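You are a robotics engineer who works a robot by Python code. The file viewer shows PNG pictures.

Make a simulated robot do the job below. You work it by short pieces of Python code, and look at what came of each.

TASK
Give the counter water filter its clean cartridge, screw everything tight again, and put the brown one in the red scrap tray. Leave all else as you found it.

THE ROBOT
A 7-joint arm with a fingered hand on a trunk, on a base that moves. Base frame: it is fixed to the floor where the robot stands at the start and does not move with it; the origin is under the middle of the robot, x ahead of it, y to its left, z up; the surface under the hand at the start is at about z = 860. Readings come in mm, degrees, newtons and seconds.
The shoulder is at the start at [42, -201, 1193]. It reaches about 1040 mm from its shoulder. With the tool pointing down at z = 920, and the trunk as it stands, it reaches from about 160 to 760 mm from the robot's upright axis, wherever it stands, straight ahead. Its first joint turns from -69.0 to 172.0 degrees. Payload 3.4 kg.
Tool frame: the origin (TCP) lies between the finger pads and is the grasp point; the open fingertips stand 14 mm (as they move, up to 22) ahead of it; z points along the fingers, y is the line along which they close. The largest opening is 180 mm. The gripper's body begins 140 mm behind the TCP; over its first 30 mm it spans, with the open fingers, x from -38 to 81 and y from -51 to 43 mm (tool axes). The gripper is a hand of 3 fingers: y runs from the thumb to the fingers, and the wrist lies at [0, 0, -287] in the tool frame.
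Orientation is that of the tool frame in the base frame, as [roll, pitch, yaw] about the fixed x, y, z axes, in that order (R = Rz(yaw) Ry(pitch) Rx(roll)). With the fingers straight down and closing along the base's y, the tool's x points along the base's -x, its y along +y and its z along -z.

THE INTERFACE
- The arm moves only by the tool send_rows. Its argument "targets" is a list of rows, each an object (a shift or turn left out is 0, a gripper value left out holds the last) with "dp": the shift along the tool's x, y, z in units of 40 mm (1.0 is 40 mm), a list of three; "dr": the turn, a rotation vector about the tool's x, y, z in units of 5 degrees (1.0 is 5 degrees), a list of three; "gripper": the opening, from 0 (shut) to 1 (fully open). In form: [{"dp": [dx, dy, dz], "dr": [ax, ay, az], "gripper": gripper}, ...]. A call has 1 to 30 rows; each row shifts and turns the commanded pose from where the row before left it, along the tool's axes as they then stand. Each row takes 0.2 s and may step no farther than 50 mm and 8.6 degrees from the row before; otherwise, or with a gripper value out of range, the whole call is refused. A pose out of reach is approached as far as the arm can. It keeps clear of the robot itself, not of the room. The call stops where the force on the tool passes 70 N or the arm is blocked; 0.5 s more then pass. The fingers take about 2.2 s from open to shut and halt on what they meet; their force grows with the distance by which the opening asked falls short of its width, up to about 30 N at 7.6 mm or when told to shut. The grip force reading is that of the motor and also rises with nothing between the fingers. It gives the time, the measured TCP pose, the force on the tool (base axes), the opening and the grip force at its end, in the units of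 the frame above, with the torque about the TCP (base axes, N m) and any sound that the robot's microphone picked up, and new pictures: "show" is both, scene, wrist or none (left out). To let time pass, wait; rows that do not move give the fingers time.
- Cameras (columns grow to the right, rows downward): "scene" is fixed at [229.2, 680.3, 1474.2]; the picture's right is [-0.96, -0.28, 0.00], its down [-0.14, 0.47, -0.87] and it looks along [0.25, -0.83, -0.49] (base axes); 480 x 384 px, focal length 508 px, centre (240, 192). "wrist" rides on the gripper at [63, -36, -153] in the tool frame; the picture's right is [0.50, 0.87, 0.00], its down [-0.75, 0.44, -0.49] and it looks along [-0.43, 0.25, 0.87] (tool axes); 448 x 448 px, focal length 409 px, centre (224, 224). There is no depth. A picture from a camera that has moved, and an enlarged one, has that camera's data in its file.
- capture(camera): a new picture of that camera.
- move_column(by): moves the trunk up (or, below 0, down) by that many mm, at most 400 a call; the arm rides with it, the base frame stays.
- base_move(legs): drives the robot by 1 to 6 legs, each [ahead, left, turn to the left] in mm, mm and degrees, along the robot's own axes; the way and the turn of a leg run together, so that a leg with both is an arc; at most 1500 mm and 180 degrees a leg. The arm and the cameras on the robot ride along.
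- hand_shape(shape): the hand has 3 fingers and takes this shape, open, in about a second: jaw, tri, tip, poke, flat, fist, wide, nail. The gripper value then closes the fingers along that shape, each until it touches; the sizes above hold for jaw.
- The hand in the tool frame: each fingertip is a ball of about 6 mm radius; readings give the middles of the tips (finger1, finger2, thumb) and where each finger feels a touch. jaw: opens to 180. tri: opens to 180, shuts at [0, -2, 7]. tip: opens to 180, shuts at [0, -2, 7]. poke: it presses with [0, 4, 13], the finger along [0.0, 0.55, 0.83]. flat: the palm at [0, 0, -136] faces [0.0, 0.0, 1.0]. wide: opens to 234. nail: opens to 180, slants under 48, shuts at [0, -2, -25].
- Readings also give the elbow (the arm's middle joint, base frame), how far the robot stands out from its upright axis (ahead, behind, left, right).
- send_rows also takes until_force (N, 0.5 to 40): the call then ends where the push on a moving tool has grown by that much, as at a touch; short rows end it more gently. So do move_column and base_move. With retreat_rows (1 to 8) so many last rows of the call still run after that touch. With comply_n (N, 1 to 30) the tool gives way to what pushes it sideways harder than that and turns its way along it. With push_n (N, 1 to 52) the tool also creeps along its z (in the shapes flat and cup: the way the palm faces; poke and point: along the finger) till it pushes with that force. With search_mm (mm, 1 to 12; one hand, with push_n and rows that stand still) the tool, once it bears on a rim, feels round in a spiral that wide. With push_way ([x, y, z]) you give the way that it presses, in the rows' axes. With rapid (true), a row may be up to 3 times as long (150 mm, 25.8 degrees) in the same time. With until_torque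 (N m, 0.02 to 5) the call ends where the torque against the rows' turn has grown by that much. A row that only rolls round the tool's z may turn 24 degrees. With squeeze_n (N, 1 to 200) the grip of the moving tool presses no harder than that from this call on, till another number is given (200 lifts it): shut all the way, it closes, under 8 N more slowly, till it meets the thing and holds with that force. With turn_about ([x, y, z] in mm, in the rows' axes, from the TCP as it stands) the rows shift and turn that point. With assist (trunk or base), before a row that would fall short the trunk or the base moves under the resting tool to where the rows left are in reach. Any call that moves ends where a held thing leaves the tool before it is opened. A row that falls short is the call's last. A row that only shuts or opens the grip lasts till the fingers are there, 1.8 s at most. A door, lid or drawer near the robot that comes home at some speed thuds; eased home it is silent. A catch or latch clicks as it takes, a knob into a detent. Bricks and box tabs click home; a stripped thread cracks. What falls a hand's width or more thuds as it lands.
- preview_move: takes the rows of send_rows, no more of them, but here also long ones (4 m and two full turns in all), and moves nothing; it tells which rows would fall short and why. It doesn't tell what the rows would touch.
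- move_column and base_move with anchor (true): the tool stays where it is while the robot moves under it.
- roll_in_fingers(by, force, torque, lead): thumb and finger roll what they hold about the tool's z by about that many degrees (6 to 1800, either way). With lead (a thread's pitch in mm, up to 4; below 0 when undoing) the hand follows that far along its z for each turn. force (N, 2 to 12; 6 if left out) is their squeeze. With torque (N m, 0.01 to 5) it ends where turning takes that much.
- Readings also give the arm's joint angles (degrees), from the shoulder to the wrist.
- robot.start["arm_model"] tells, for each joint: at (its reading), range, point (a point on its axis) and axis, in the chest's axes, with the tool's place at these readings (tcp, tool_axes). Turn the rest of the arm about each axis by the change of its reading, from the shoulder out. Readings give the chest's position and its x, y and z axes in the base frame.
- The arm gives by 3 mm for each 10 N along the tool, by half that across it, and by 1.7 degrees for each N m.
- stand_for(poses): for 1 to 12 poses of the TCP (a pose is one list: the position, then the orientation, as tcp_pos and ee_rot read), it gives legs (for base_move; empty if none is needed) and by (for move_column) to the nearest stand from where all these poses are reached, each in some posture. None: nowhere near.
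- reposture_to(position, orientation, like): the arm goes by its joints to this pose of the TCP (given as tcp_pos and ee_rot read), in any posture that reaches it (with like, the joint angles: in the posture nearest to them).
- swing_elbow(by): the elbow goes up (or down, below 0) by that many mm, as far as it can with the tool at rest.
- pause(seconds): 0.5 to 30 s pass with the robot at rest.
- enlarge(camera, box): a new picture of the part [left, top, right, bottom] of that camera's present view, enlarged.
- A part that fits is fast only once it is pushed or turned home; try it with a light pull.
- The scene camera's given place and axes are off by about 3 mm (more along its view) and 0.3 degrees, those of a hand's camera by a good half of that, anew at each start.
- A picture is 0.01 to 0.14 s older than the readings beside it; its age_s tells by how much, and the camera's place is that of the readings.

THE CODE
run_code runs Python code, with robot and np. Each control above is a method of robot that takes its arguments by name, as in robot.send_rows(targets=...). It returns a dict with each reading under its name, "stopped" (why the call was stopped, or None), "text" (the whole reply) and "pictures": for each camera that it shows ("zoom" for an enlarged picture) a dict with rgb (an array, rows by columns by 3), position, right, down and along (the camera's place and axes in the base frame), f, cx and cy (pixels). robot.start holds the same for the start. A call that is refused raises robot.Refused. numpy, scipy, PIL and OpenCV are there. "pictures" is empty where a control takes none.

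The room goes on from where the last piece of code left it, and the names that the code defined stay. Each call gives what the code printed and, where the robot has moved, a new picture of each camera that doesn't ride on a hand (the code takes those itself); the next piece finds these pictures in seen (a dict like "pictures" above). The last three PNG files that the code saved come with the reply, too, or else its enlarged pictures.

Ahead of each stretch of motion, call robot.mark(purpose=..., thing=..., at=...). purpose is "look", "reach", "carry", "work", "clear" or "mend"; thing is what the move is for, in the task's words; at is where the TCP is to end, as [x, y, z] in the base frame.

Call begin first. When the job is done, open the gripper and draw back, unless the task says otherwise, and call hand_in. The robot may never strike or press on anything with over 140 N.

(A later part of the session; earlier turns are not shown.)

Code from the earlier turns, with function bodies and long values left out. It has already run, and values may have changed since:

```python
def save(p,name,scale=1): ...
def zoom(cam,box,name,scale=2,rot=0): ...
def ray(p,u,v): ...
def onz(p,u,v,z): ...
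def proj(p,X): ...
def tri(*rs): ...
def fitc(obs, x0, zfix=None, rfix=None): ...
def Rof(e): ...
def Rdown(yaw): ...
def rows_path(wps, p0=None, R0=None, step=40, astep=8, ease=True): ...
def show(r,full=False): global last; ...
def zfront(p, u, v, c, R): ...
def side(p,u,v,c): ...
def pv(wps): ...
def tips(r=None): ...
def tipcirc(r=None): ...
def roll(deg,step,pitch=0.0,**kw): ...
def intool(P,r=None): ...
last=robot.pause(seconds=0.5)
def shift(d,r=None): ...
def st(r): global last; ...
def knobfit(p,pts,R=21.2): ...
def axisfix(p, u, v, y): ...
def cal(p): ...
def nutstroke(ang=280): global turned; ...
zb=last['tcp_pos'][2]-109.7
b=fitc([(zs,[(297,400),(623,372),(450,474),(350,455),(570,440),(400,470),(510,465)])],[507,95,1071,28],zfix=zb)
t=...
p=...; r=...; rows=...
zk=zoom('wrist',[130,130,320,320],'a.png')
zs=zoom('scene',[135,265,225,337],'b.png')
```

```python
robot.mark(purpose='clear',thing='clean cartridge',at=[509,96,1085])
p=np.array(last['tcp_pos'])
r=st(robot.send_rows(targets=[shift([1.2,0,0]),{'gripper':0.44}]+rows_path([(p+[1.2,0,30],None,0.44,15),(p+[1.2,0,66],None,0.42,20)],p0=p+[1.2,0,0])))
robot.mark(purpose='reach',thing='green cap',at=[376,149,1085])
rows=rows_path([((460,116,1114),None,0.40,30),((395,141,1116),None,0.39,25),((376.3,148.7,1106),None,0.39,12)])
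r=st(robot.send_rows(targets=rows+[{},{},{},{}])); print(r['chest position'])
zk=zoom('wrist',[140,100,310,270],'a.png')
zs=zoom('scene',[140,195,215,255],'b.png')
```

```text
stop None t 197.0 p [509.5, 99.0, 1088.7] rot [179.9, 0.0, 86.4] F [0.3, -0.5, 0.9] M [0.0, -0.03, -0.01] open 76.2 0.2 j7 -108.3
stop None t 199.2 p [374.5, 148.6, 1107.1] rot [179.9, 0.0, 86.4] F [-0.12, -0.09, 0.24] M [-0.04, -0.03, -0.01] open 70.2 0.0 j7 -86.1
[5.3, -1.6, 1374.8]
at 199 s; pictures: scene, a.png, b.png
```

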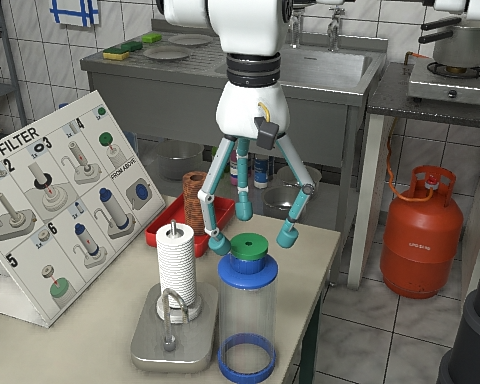

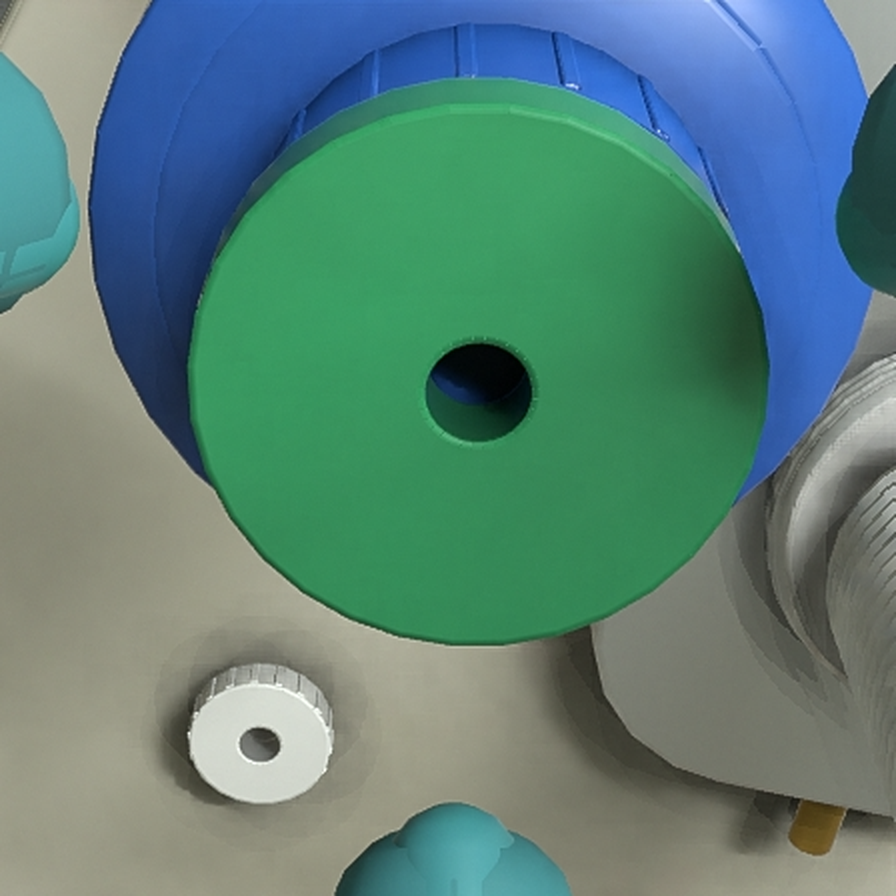

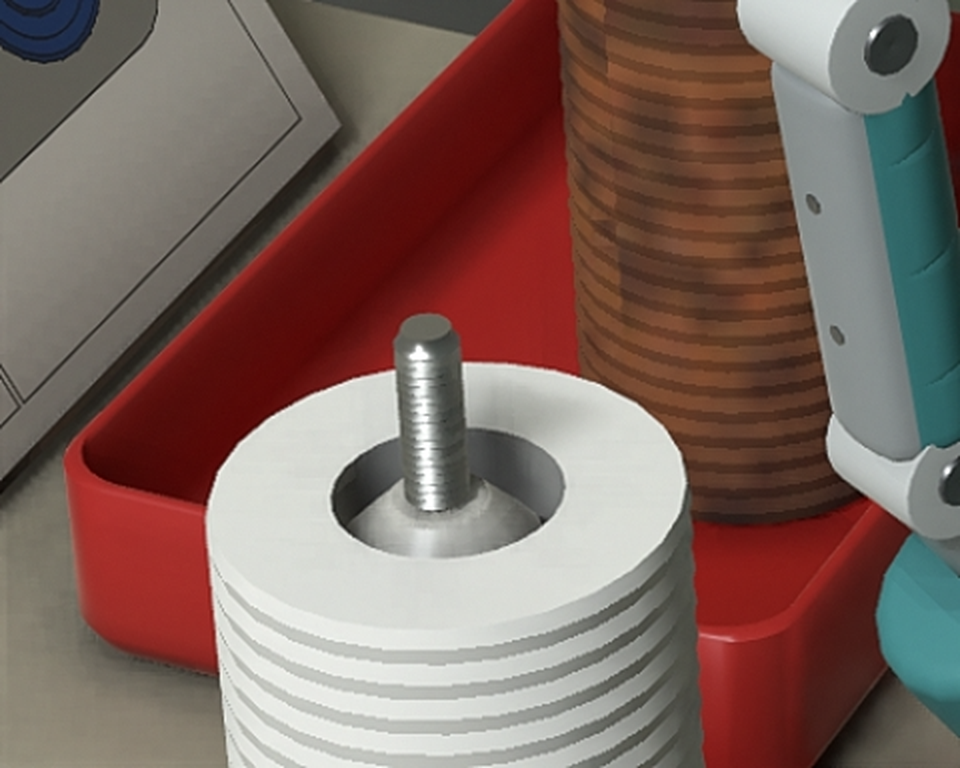

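```python
f=fitc([(cal(zk),[(189,380),(768,380),(478,103),(478,645),(275,178),(680,178),(280,575),(677,573)])],[376,149,1081,25],zfix=1081); print(f)
A=f[0][:2]
rows=rows_path([((*A,1096),None,0.37,11),((*A,1085.6),None,0.36,6)])
r=st(robot.send_rows(targets=rows+[{},{},{}])); print(tipcirc())
zk=zoom('wrist',[140,110,310,280],'a.png')
```

```text
(array([ 375.4,  147.4, 1081. ,   25.9]), array([-0.2, -0.1, -0. , -0.1,  0.2, -0.1,  0. ,  0.2]))
stop None t 200.7 p [376.6, 146.5, 1086.5] rot [179.9, 0.0, 86.4] F [0.19, 0.41, 0.16] M [0.02, -0.02, -0.01] open 63.8 0.1 j7 -86.5
(array([376. , 146.4]), 38.33, array([1079.4, 1079.2, 1078.2]))
at 201 s; pictures: scene, a.png
```

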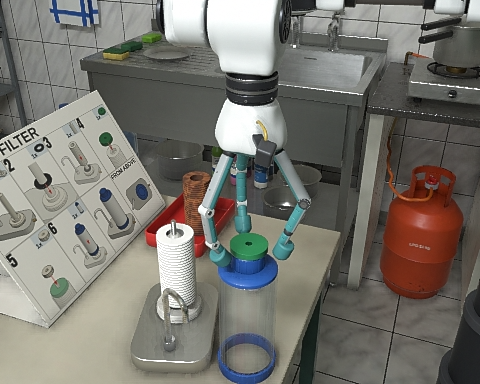

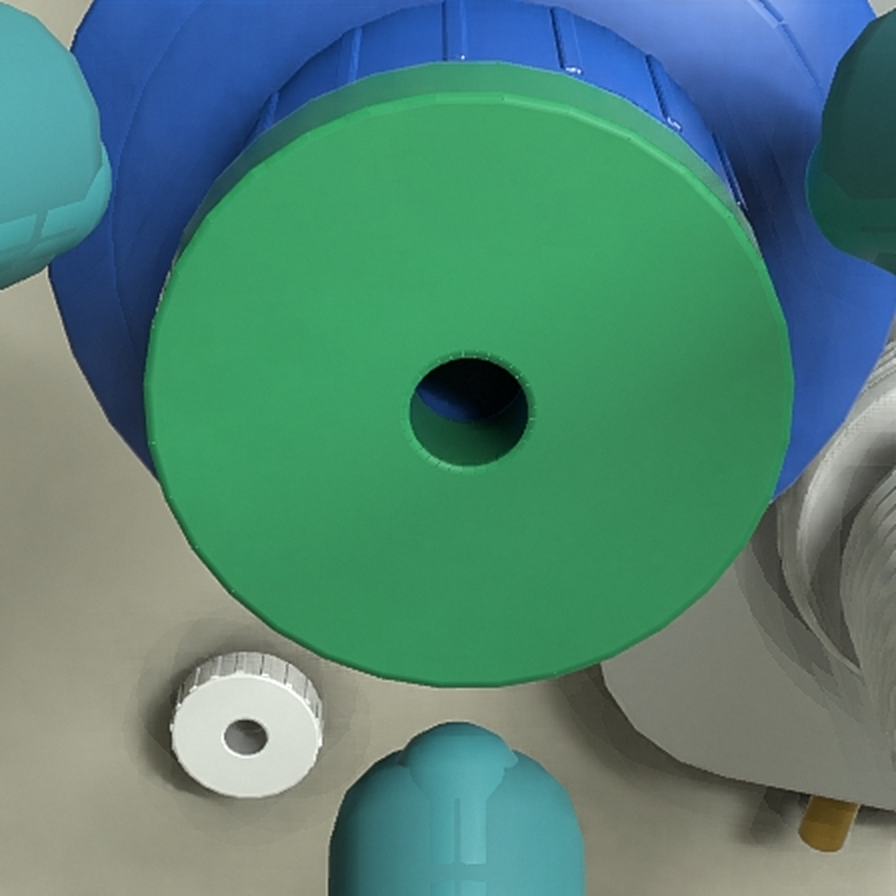

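```python
r=st(robot.send_rows(targets=[shift([0.2,0.6,0.4]),{'gripper':0.0},{},{}],squeeze_n=8)); print(tipcirc(),r.get('touch'))
zk0=zoom('wrist',[140,110,310,280],'a.png')
assert 44<r['opening']<52
robot.mark(purpose='carry',thing='green cap',at=[510,96,1051])
p=np.array(last['tcp_pos'])
rows=rows_path([(p+[0,0,14],None,None,7),((440,122,1104),None,None,24),((495,102,1096),None,None,20),((510,96.2,1083),None,None,10)])
r=st(robot.send_rows(targets=rows+[{},{},{},{},{}])); print(r['chest position'],tipcirc())
zk=zoom('wrist',[140,110,310,280],'b.png')
zs=zoom('scene',[140,190,215,250],'c.png')
```

```text
stop None t 202.5 p [376.2, 147.0, 1086.6] rot [179.9, 0.0, 86.4] F [0.04, -0.2, -0.38] M [-0.02, 0.02, 0.02] open 45.2 8.0 j7 -86.4
(array([378.3, 147.5]), 29.17, array([1079.5, 1079.8, 1079.7])) [[23.2, 13.9, 6.8], [-21.0, 13.0, 7.4], [0.7, -23.0, 7.1]]
stop None t 205.8 p [511.1, 96.0, 1081.6] rot [179.9, 0.0, 86.4] F [0.29, 0.06, -0.43] M [0.01, 0.02, -0.02] open 45.4 8.0 j7 -108.4
[4.7, -2.8, 1374.0] (array([513.2,  96.5]), 29.17, array([1074.5, 1074.8, 1074.7]))
at 206 s; pictures: scene, a.png, b.png, c.png
```

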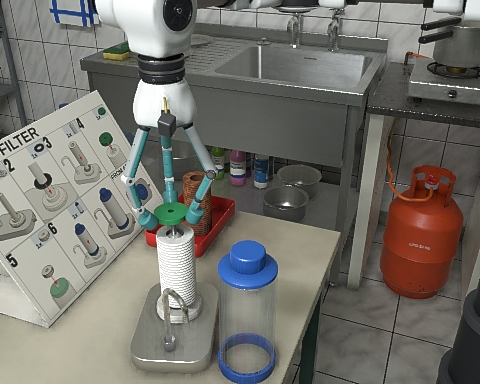

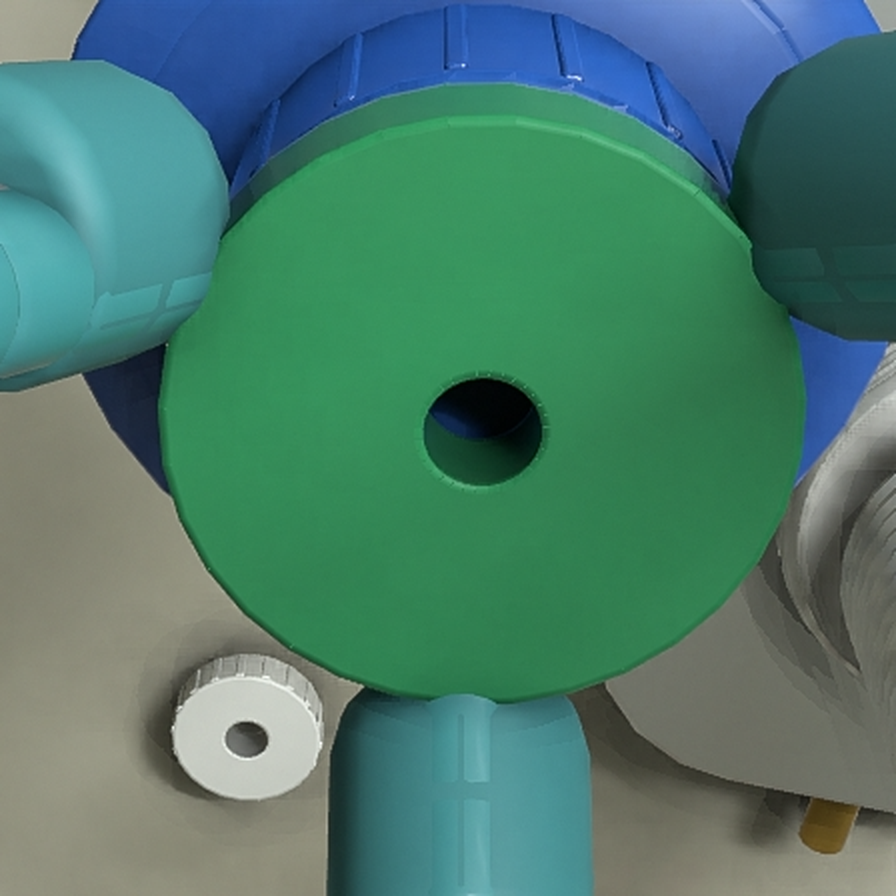

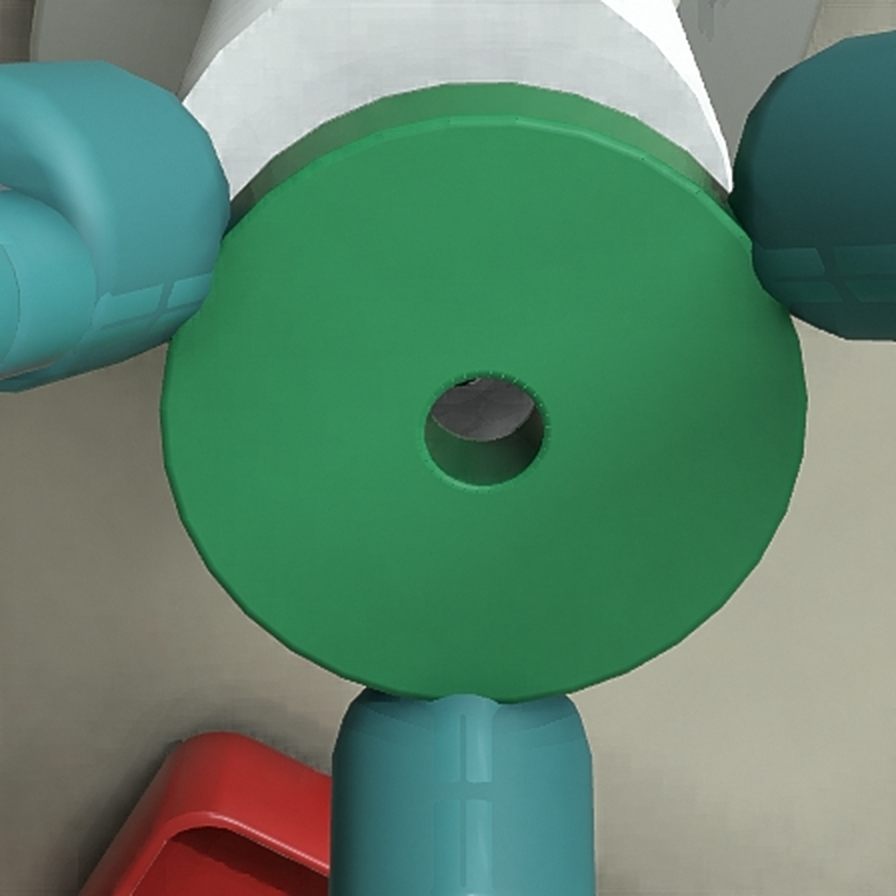

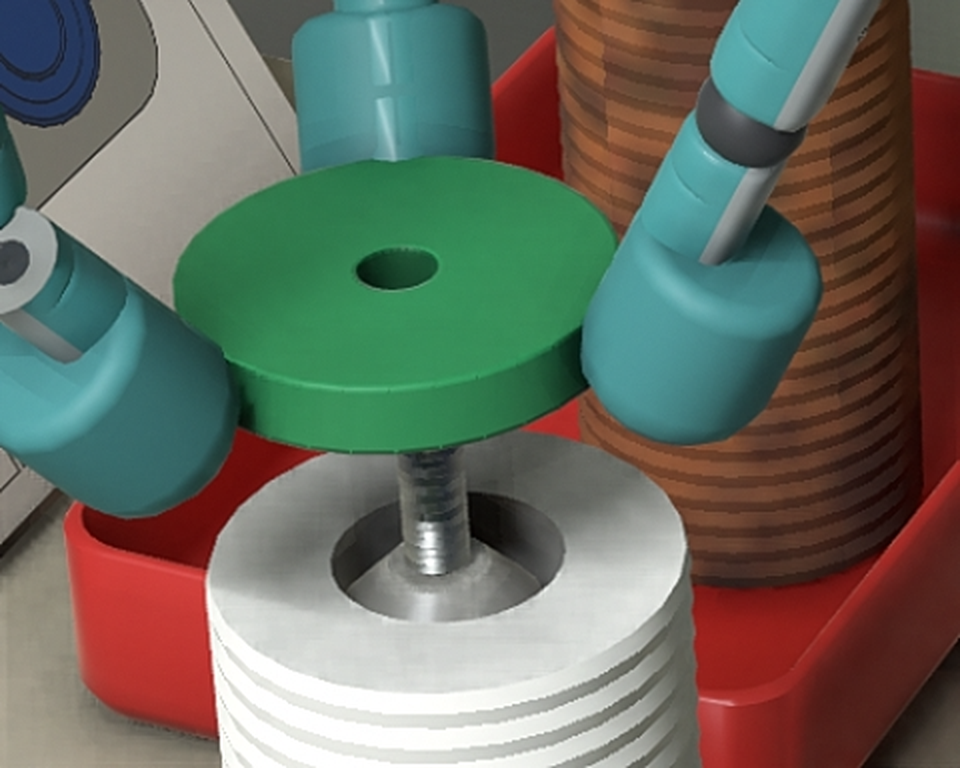

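```python
zt=last['tcp_pos'][2]-3.7
a=onz(zs,397/2,269/2,zt); b=onz(zs,426/2,390/2,1061); print('scene: cap',a,'stud',b,'move',b-a)
h=onz(cal(zk),485/2,431/2,zt); print('wrist: cap',h,intool(h))
print(fitc([(cal(zk),[(208,95+0*0),(690,60),(185,95)][:0]+[(183,97),(240,20),(720,150),(660,0)])],[509,95,1038,28],zfix=1038.6,rfix=28.2))
```

```text
scene: cap [ 508.6   96.  1077.9] stud [ 506.6   95.  1061. ] move [ -2.   -1.  -16.9]
wrist: cap [ 512.6   95.9 1077.9] [-0.   1.5  3.7]
(array([ 509. ,   96.6, 1038. ,   28. ]), array([-0.3, -0.4, -1.4,  1.2]))
at 206 s; pictures: none, as the robot has not moved
```

```python
r=st(robot.send_rows(targets=[shift([-1.1,-0.3,-2.5]),shift([-1.0,-0.3,-2.5]),{},{},{}]))
zk=zoom('wrist',[200,165,264,229],'b.png')
zs=zoom('scene',[140,190,215,250],'c.png')
```

```text
stop None t 206.9 p [508.4, 97.5, 1076.6] rot [179.9, 0.0, 86.4] F [0.17, 0.31, 0.06] M [0.02, -0.01, -0.02] open 45.4 7.9 j7 -108.2
at 207 s; pictures: scene, b.png, c.png
```

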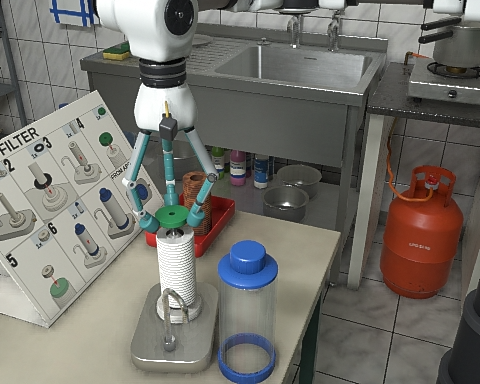

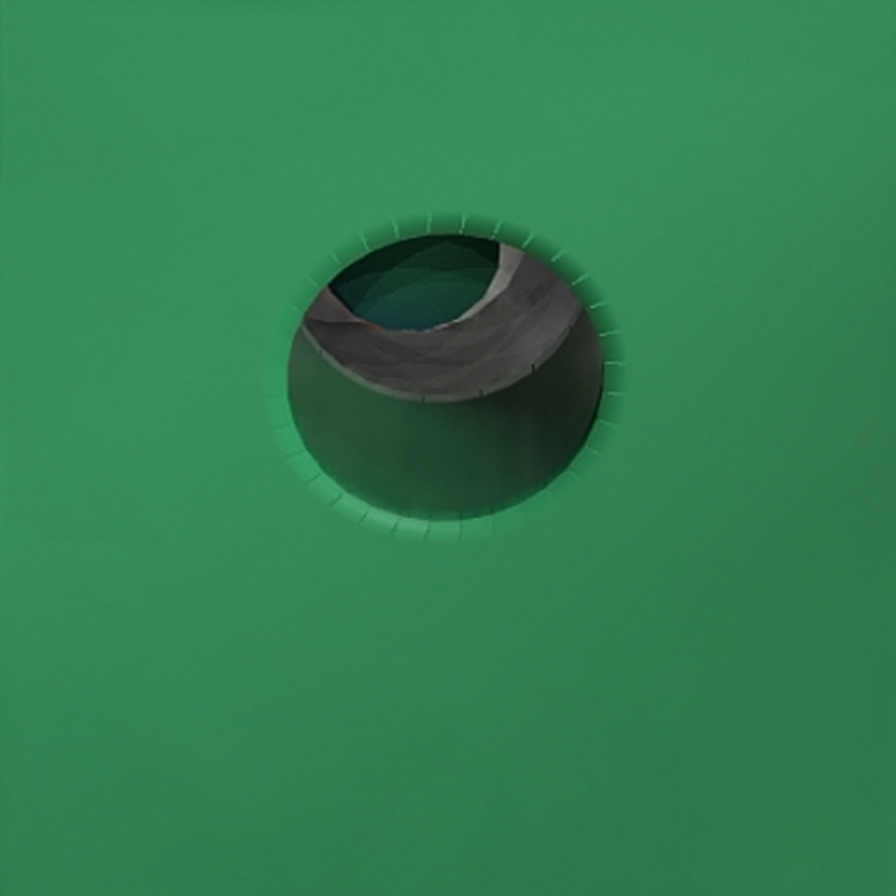

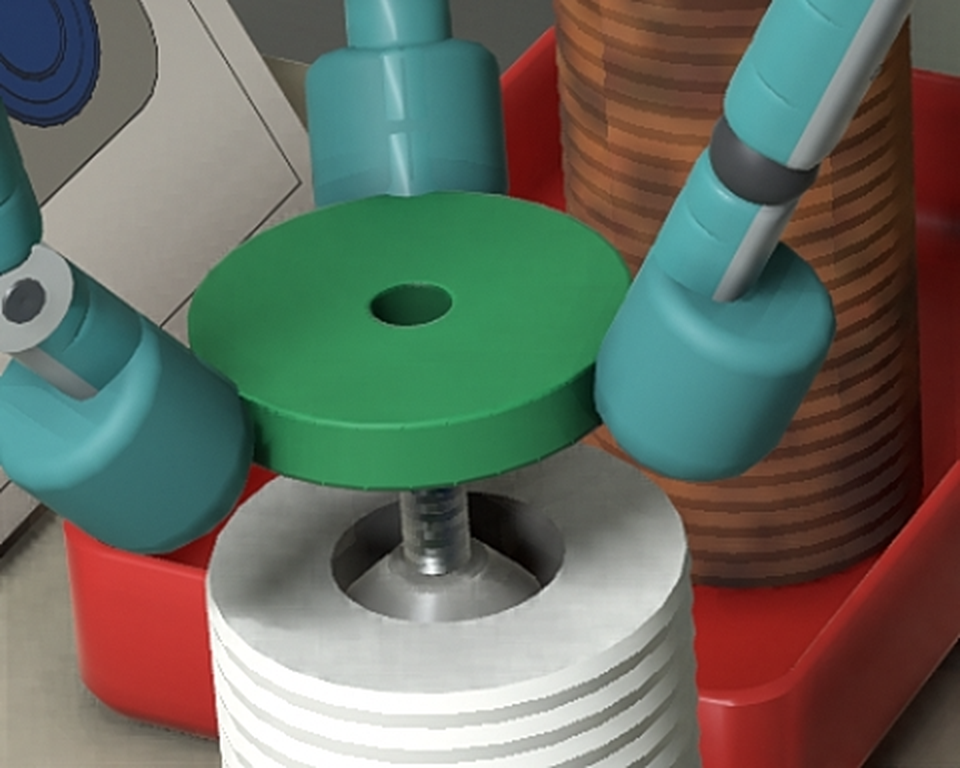

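```python
zt=last['tcp_pos'][2]-3.7
a=onz(zs,411/2,304/2,zt); b=onz(zs,426/2,390/2,1061); print('scene: move',b-a)
h=fitc([(cal(zk),[(288,380),(604,378),(447,234),(447,521)])],[509,96,zt,5],zfix=zt-0.5)[0]
s=fitc([(cal(zk),[(329,288),(360,319),(408,331),(460,316),(497,268),(499,245)])],[509,96,1061,3],zfix=1061)[0]
print(h,s,s[:2]-h[:2])
```

```text
scene: move [ -0.9  -0.3 -11.9]
[ 510.1   96.6 2264.3    4.8] [ 509.5   95.5 -119.8    2.9] [-0.6 -1.1]
at 207 s; pictures: none, as the robot has not moved
```

```python
p=np.array(last['tcp_pos'])
rows=rows_path([(p+[-0.4,-0.8,-2],None,None,2),(p+[-0.4,-0.8,-12],None,None,2),(p+[-0.4,-0.8,-29],None,None,2.5)])
r=st(robot.send_rows(targets=rows,until_force=2.5)); print(tipcirc())
zk=zoom('wrist',[140,110,310,280],'b.png')
zs=zoom('scene',[140,195,215,255],'c.png')
```

```text
stop stopped in row 12: the force on the tool changed by as much as was asked; the commanded pose now lies on the row's line, as far along as the tool got t 209.7 p [509.1, 93.2, 1058.7] rot [179.9, 0.0, 86.4] F [1.8, 1.2, -1.7] M [0.03, 0.03, 0.01] open 45.4 8.2 j7 -108.1
  > stopped in row 12: the force on the tool changed by as much as was asked; the commanded pose now lies on the row's line, as far along as the tool got
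(array([511.1,  94.3]), 29.02, array([1051.3, 1051.7, 1051.8]))
at 210 s; pictures: scene, b.png, c.png
```

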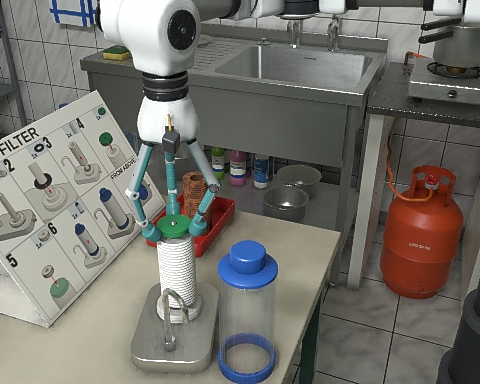

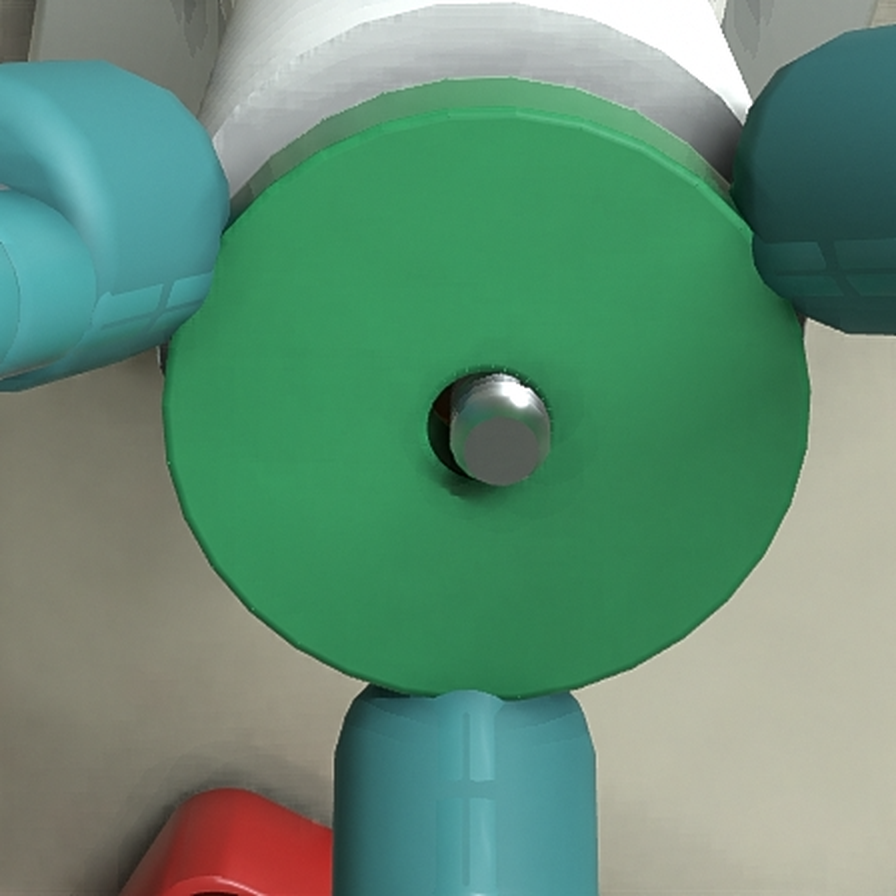

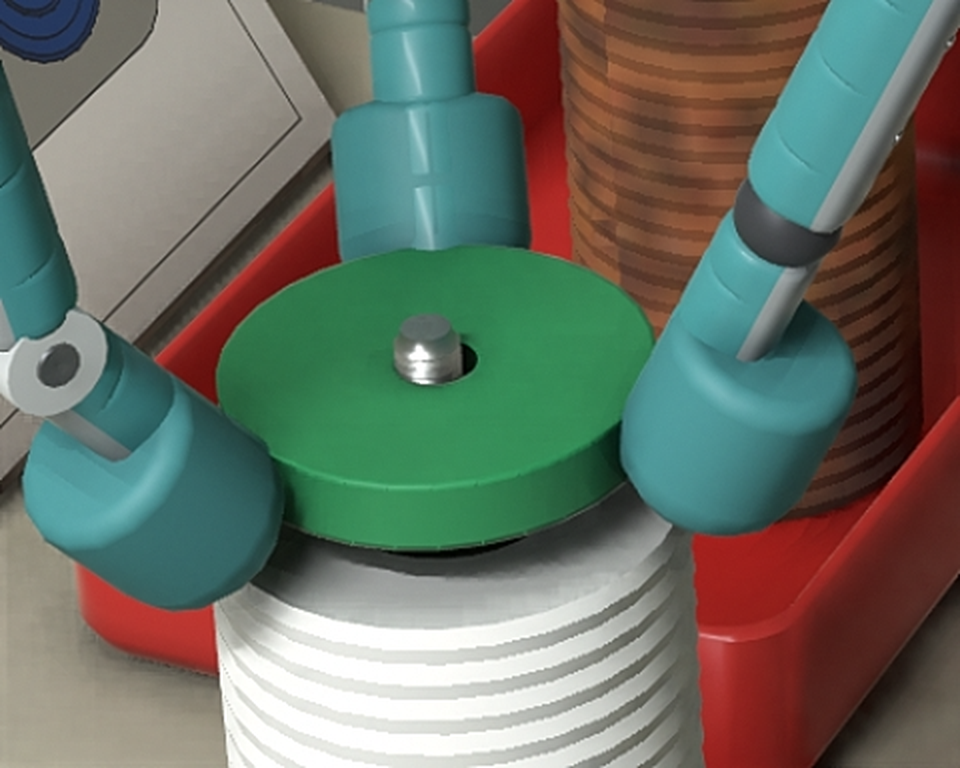

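```python
p=np.array(last['tcp_pos'])
rows=rows_path([(p+[0.9,1.3,-1],None,None,2),(p+[0.9,1.3,-11],None,None,2)])
r=st(robot.send_rows(targets=rows,until_force=3.5)); print(tipcirc())
zs=zoom('scene',[140,195,215,255],'c.png')
```

```text
stop stopped in row 6: the force on the tool changed by as much as was asked; the commanded pose now lies on the row's line, as far along as the tool got t 211.7 p [509.5, 94.5, 1053.2] rot [-180.0, 0.1, 86.4] F [0.7, -0.9, 0.4] M [0.0, -0.03, -0.01] open 46.1 7.9 j7 -108.4
  > stopped in row 6: the force on the tool changed by as much as was asked; the commanded pose now lies on the row's line, as far along as the tool got
(array([510.3,  95.2]), 28.96, array([1046. , 1046.1, 1046.2]))
at 212 s; pictures: scene, c.png
```

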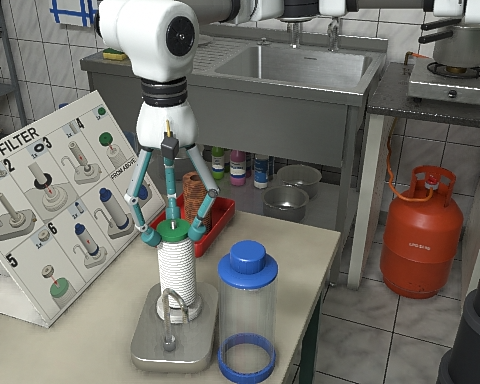

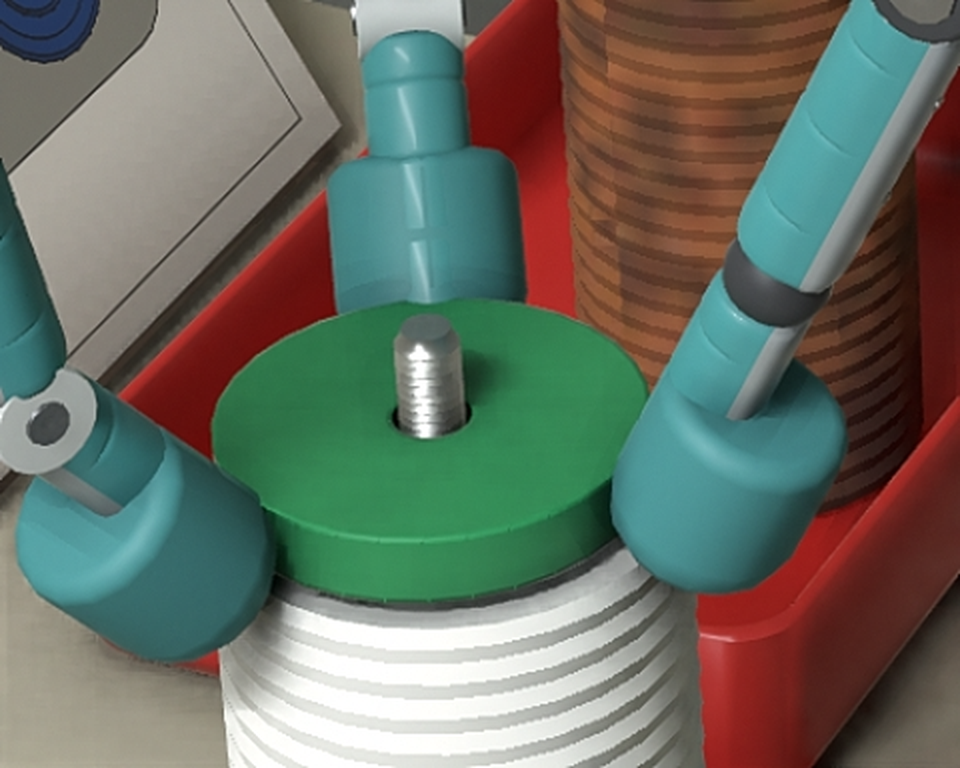

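```python
robot.mark(purpose='clear',thing='green cap',at=[510,95,1090])
p=np.array(last['tcp_pos'])
r=st(robot.send_rows(targets=[{'gripper':0.38}]+rows_path([(p+[0,0,38],None,0.38,19)])))
zs=zoom('scene',[140,195,215,255],'c.png')
robot.mark(purpose='reach',thing='knurled nut',at=[413,-21,876])
rows=rows_path([((465,42,1092),Rdown(94),0.34,35),((425,-8,1035),Rdown(102),0.28,42),((413.3,-20.7,925),Rdown(116),0.26,40),((413.3,-20.7,897),Rdown(118),0.26,14)])
r=st(robot.send_rows(targets=rows+[{},{},{}])); print(r['chest position'])
zk=zoom('wrist',[150,110,300,260],'a.png')
```

```text
stop None t 213.7 p [509.1, 96.7, 1088.9] rot [179.9, 0.0, 86.4] F [0.4, -0.3, 0.8] M [0.02, 0.02, 0.02] open 69.0 0.1 j7 -108.2
stop None t 216.6 p [412.1, -20.3, 898.3] rot [179.9, 0.0, 117.8] F [0.21, 0.16, -0.23] M [-0.02, -0.02, 0.02] open 45.7 0.0 j7 -132.1
[5.0, -4.6, 1374.4]
at 217 s; pictures: scene, c.png, a.png
```

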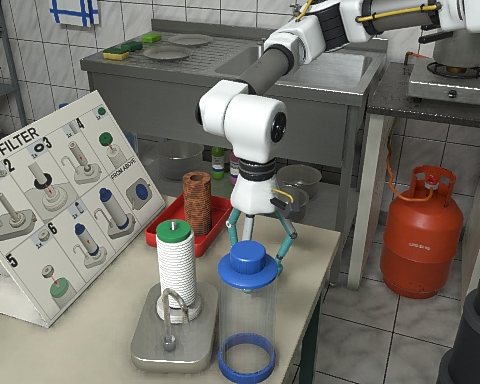

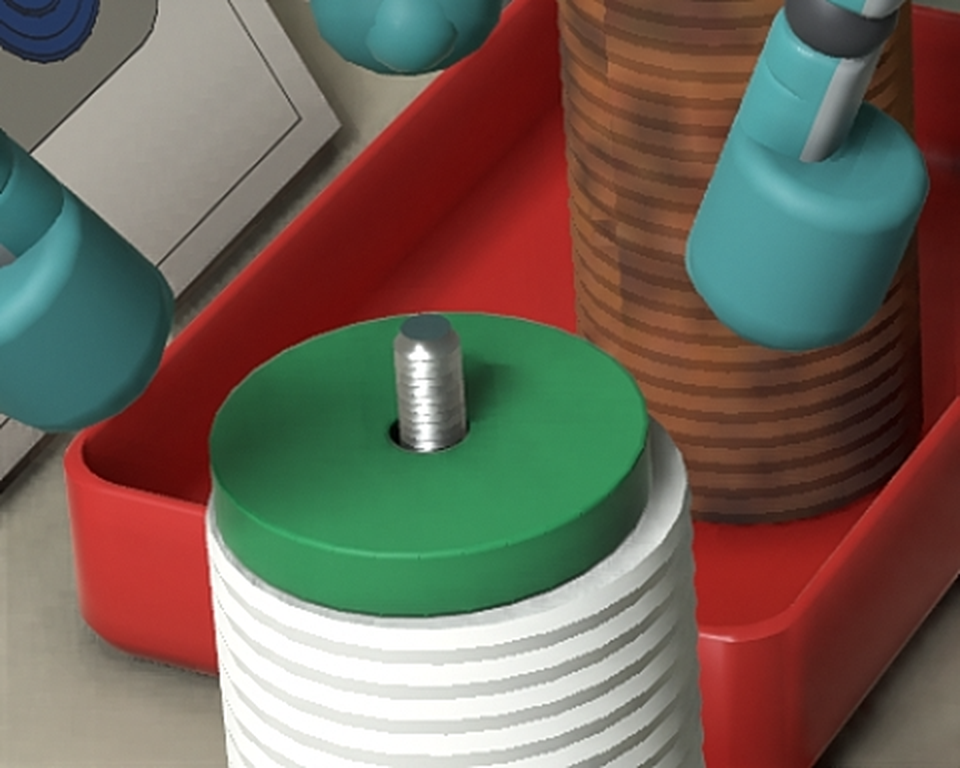

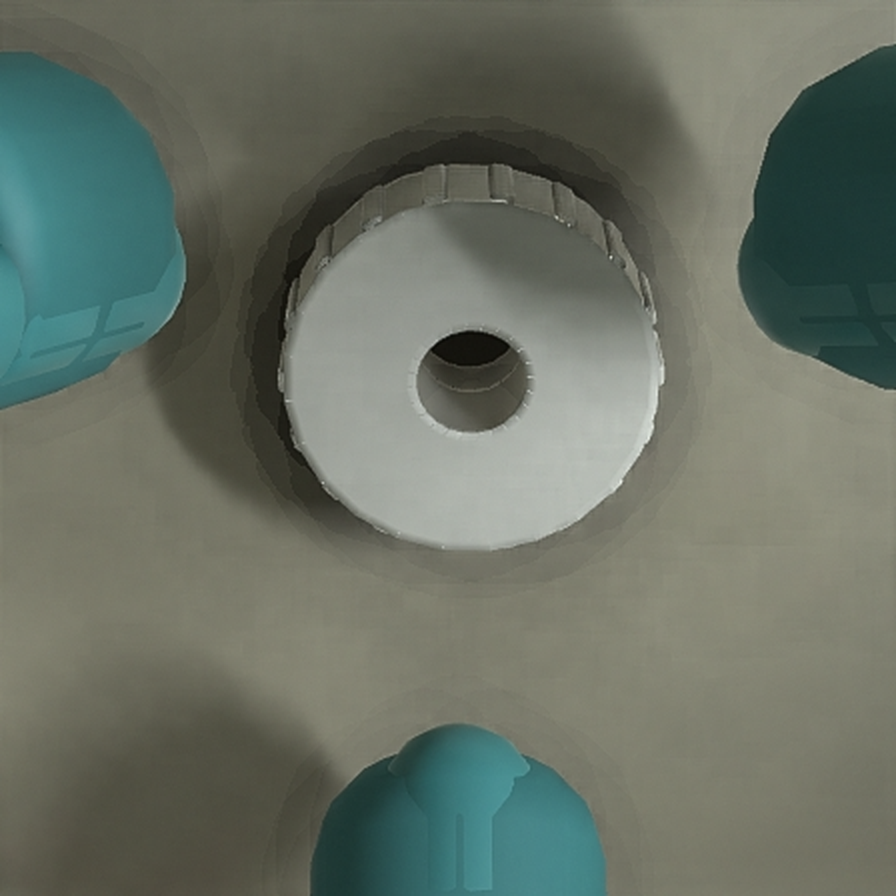

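```python
pts=[(285,377),(658,377),(471,202),(471,549),(338,255),(605,255),(341,500),(603,498)]
print(fitc([(cal(zk),pts)],[413,-20,874,15],rfix=14.6)[0])
f=fitc([(cal(zk),pts)],[413,-20,874,15],zfix=873.8); print(f[0])
A=f[0][:2]
rows=rows_path([((*A,884),None,0.25,8),((*A,876),None,0.24,4)])
r=st(robot.send_rows(targets=rows+[{},{},{}],until_force=4)); print(tipcirc())
zk=zoom('wrist',[150,130,300,280],'a.png')
```

```text
[414.2 -20.3 872.9  15. ]
[413.9 -20.1 875.9  14.5]
stop None t 218.3 p [413.1, -19.9, 877.3] rot [179.9, 0.0, 117.8] F [-0.11, 0.28, 0.13] M [-0.04, -0.05, -0.02] open 43.8 0.2 j7 -132.8
(array([412.5, -20.6]), 28.47, array([869.4, 870.4, 869.4]))
at 218 s; pictures: scene, a.png
```

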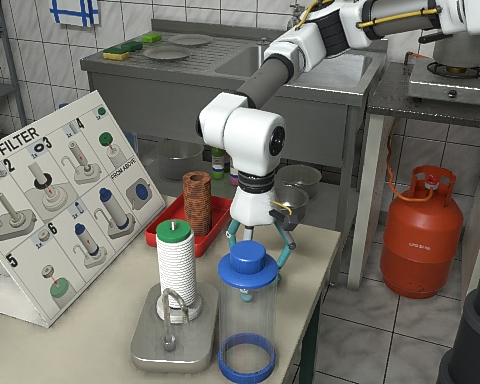

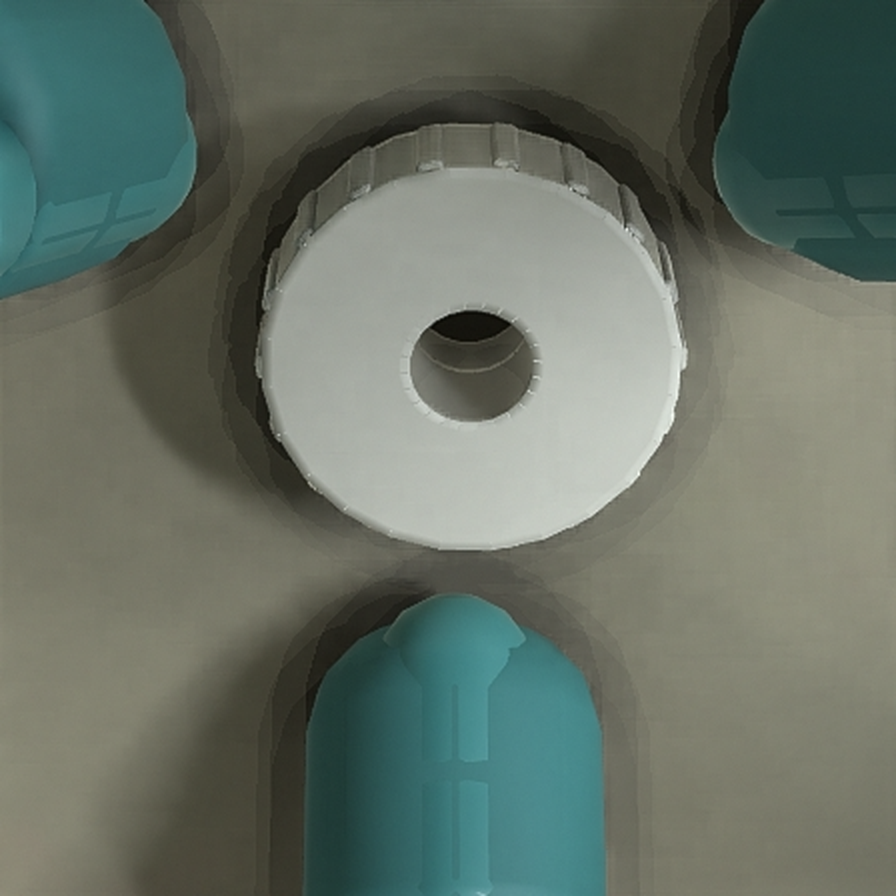

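```python
r=st(robot.send_rows(targets=[shift([0.4,0.6,-1.3]),{'gripper':0.0},{},{}],squeeze_n=12)); print(tipcirc(),r.get('touch'))
zk0=zoom('wrist',[150,130,300,280],'a.png')
assert 22<r['opening']<30
robot.mark(purpose='carry',thing='knurled nut',at=[510,96,1068])
p=np.array(last['tcp_pos'])
rows=rows_path([(p+[0,0,20],None,None,10),((420,-12,1030),None,None,36),((455,35,1094),None,None,32),((498,84,1096),None,None,24),((509.7,95.8,1084),None,None,8)])
r=st(robot.send_rows(targets=rows+[{},{},{},{},{}])); print(r['chest position'],tipcirc())
zk=zoom('wrist',[150,130,300,280],'b.png')
zs=zoom('scene',[140,190,215,250],'c.png')
```

```text
stop None t 220.8 p [415.4, -21.0, 874.6] rot [179.9, 0.0, 117.8] F [-0.21, 0.11, -0.16] M [0.02, -0.02, 0.03] open 25.0 11.2 j7 -132.9
(array([417.4, -19.9]), 18.02, array([868.1, 867.4, 867.4])) [[12.6, 8.7, 7.2], [-13.5, 6.1, 6.9], [-0.2, -12.9, 7.1]]
stop None t 224.9 p [507.3, 98.0, 1085.1] rot [-179.9, 0.3, 117.8] F [0.29, -0.2, -0.35] M [0.04, 0.01, -0.03] open 24.6 11.6 j7 -139.3
[4.7, -2.8, 1384.7] (array([508.2,  98.8]), 18.28, array([1078.5, 1079.1, 1077.7]))
at 225 s; pictures: scene, a.png, b.png, c.png
```

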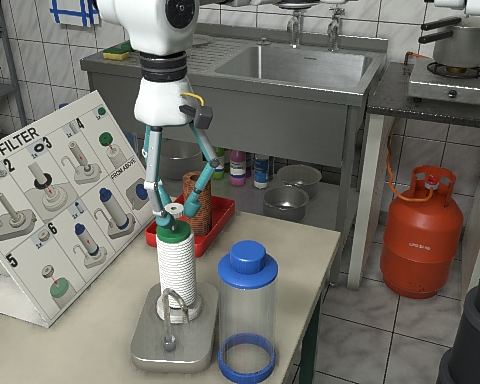

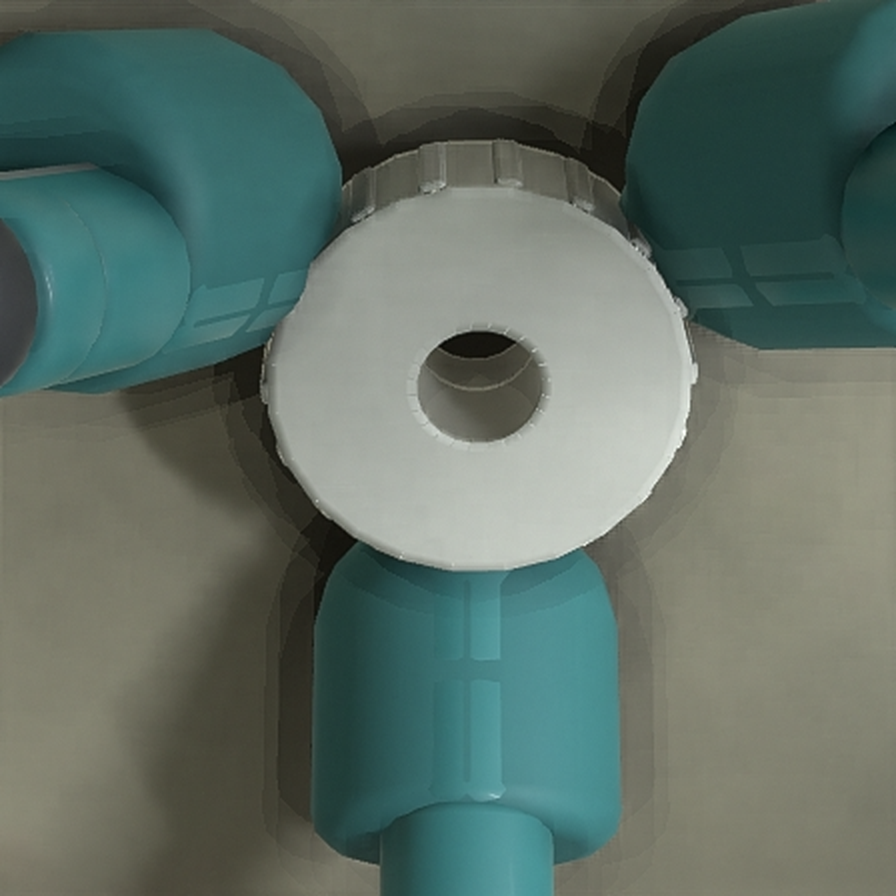

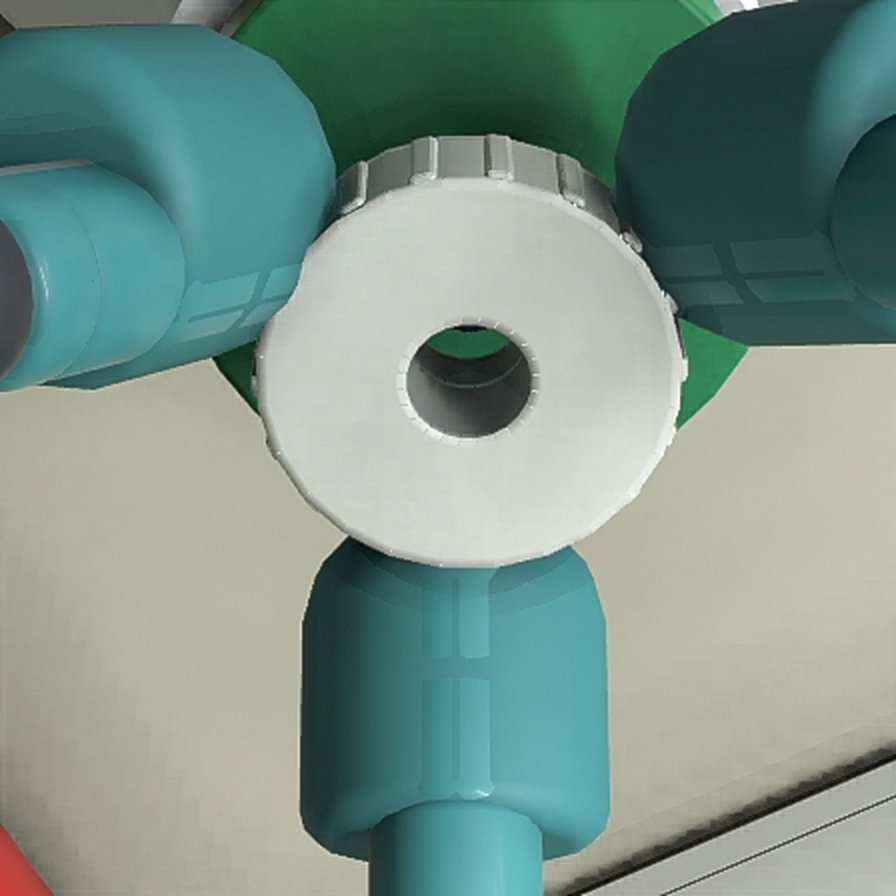

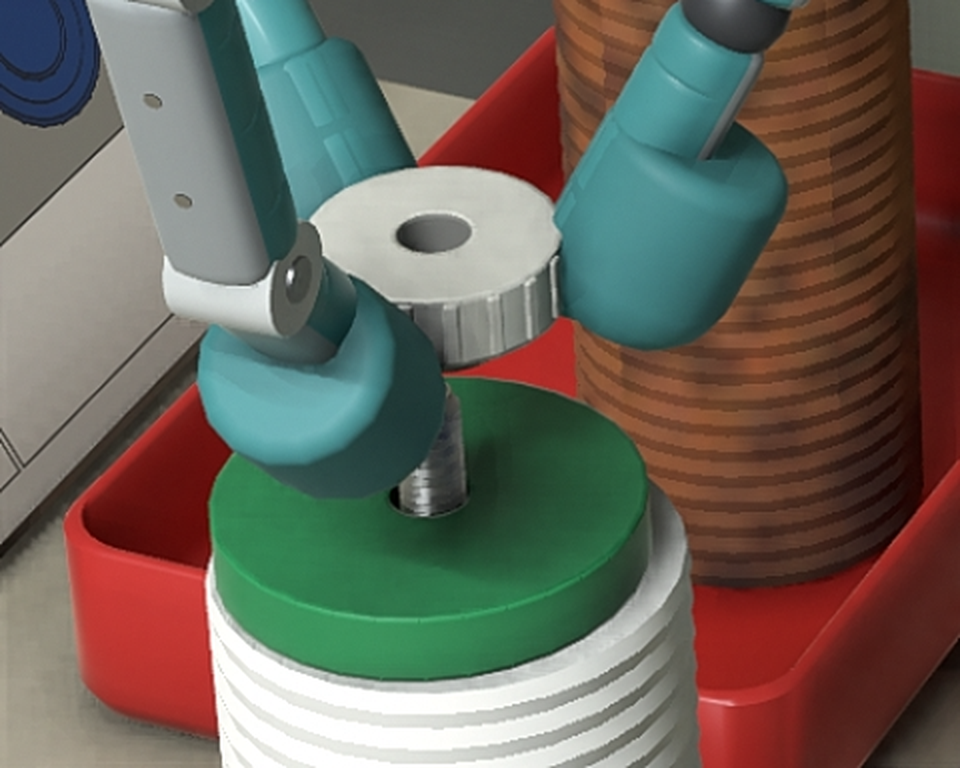

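```python
zt=last['tcp_pos'][2]-1.8
a=onz(zs,434/2,233/2,zt); b=onz(zs,426/2,390/2,1061); print('scene: move',b-a)
pts=[(257,373),(681,373),(469,179),(469,567),(320,233),(618,233),(322,512),(616,512)]
n=fitc([(cal(zk),pts)],[509,96,1083,15],rfix=14.6)[0]; print('nut by size',n)
n=fitc([(cal(zk),pts)],[509,96,1083,15],zfix=zt)[0]; print('nut',n,intool([*n[:2],zt]))
g=fitc([(cal(zk),[(213,355),(258,412),(748,347),(680,427),(235,22),(715,14)])],[509,96,1047,25],zfix=1046.8); print('cap',g)
```

```text
scene: move [  2.8  -0.5 -22.3]
nut by size [ 506.8   97.6 1085.6   15. ]
nut [ 507.7   97.  1082.9   14.8] [-1.1 -0.1  1.8]
cap (array([ 510.6,   96.3, 1045.9,   25.8]), array([-0.1,  0. , -0.1,  0.1,  0.1, -0. ]))
at 225 s; pictures: none, as the robot has not moved
```

```python
r=st(robot.send_rows(targets=[shift([1.2,-0.3,-3]),shift([1.0,-0.2,-3]),{},{},{},{}]))
zk=zoom('wrist',[150,130,300,280],'b.png')
zs=zoom('scene',[140,190,215,250],'c.png')
```

```text
stop None t 226.2 p [510.4, 96.5, 1077.9] rot [-179.9, 0.3, 117.8] F [0.13, -0.17, -0.39] M [0.01, -0.01, -0.02] open 24.6 12.2 j7 -139.9
at 226 s; pictures: scene, b.png, c.png
```

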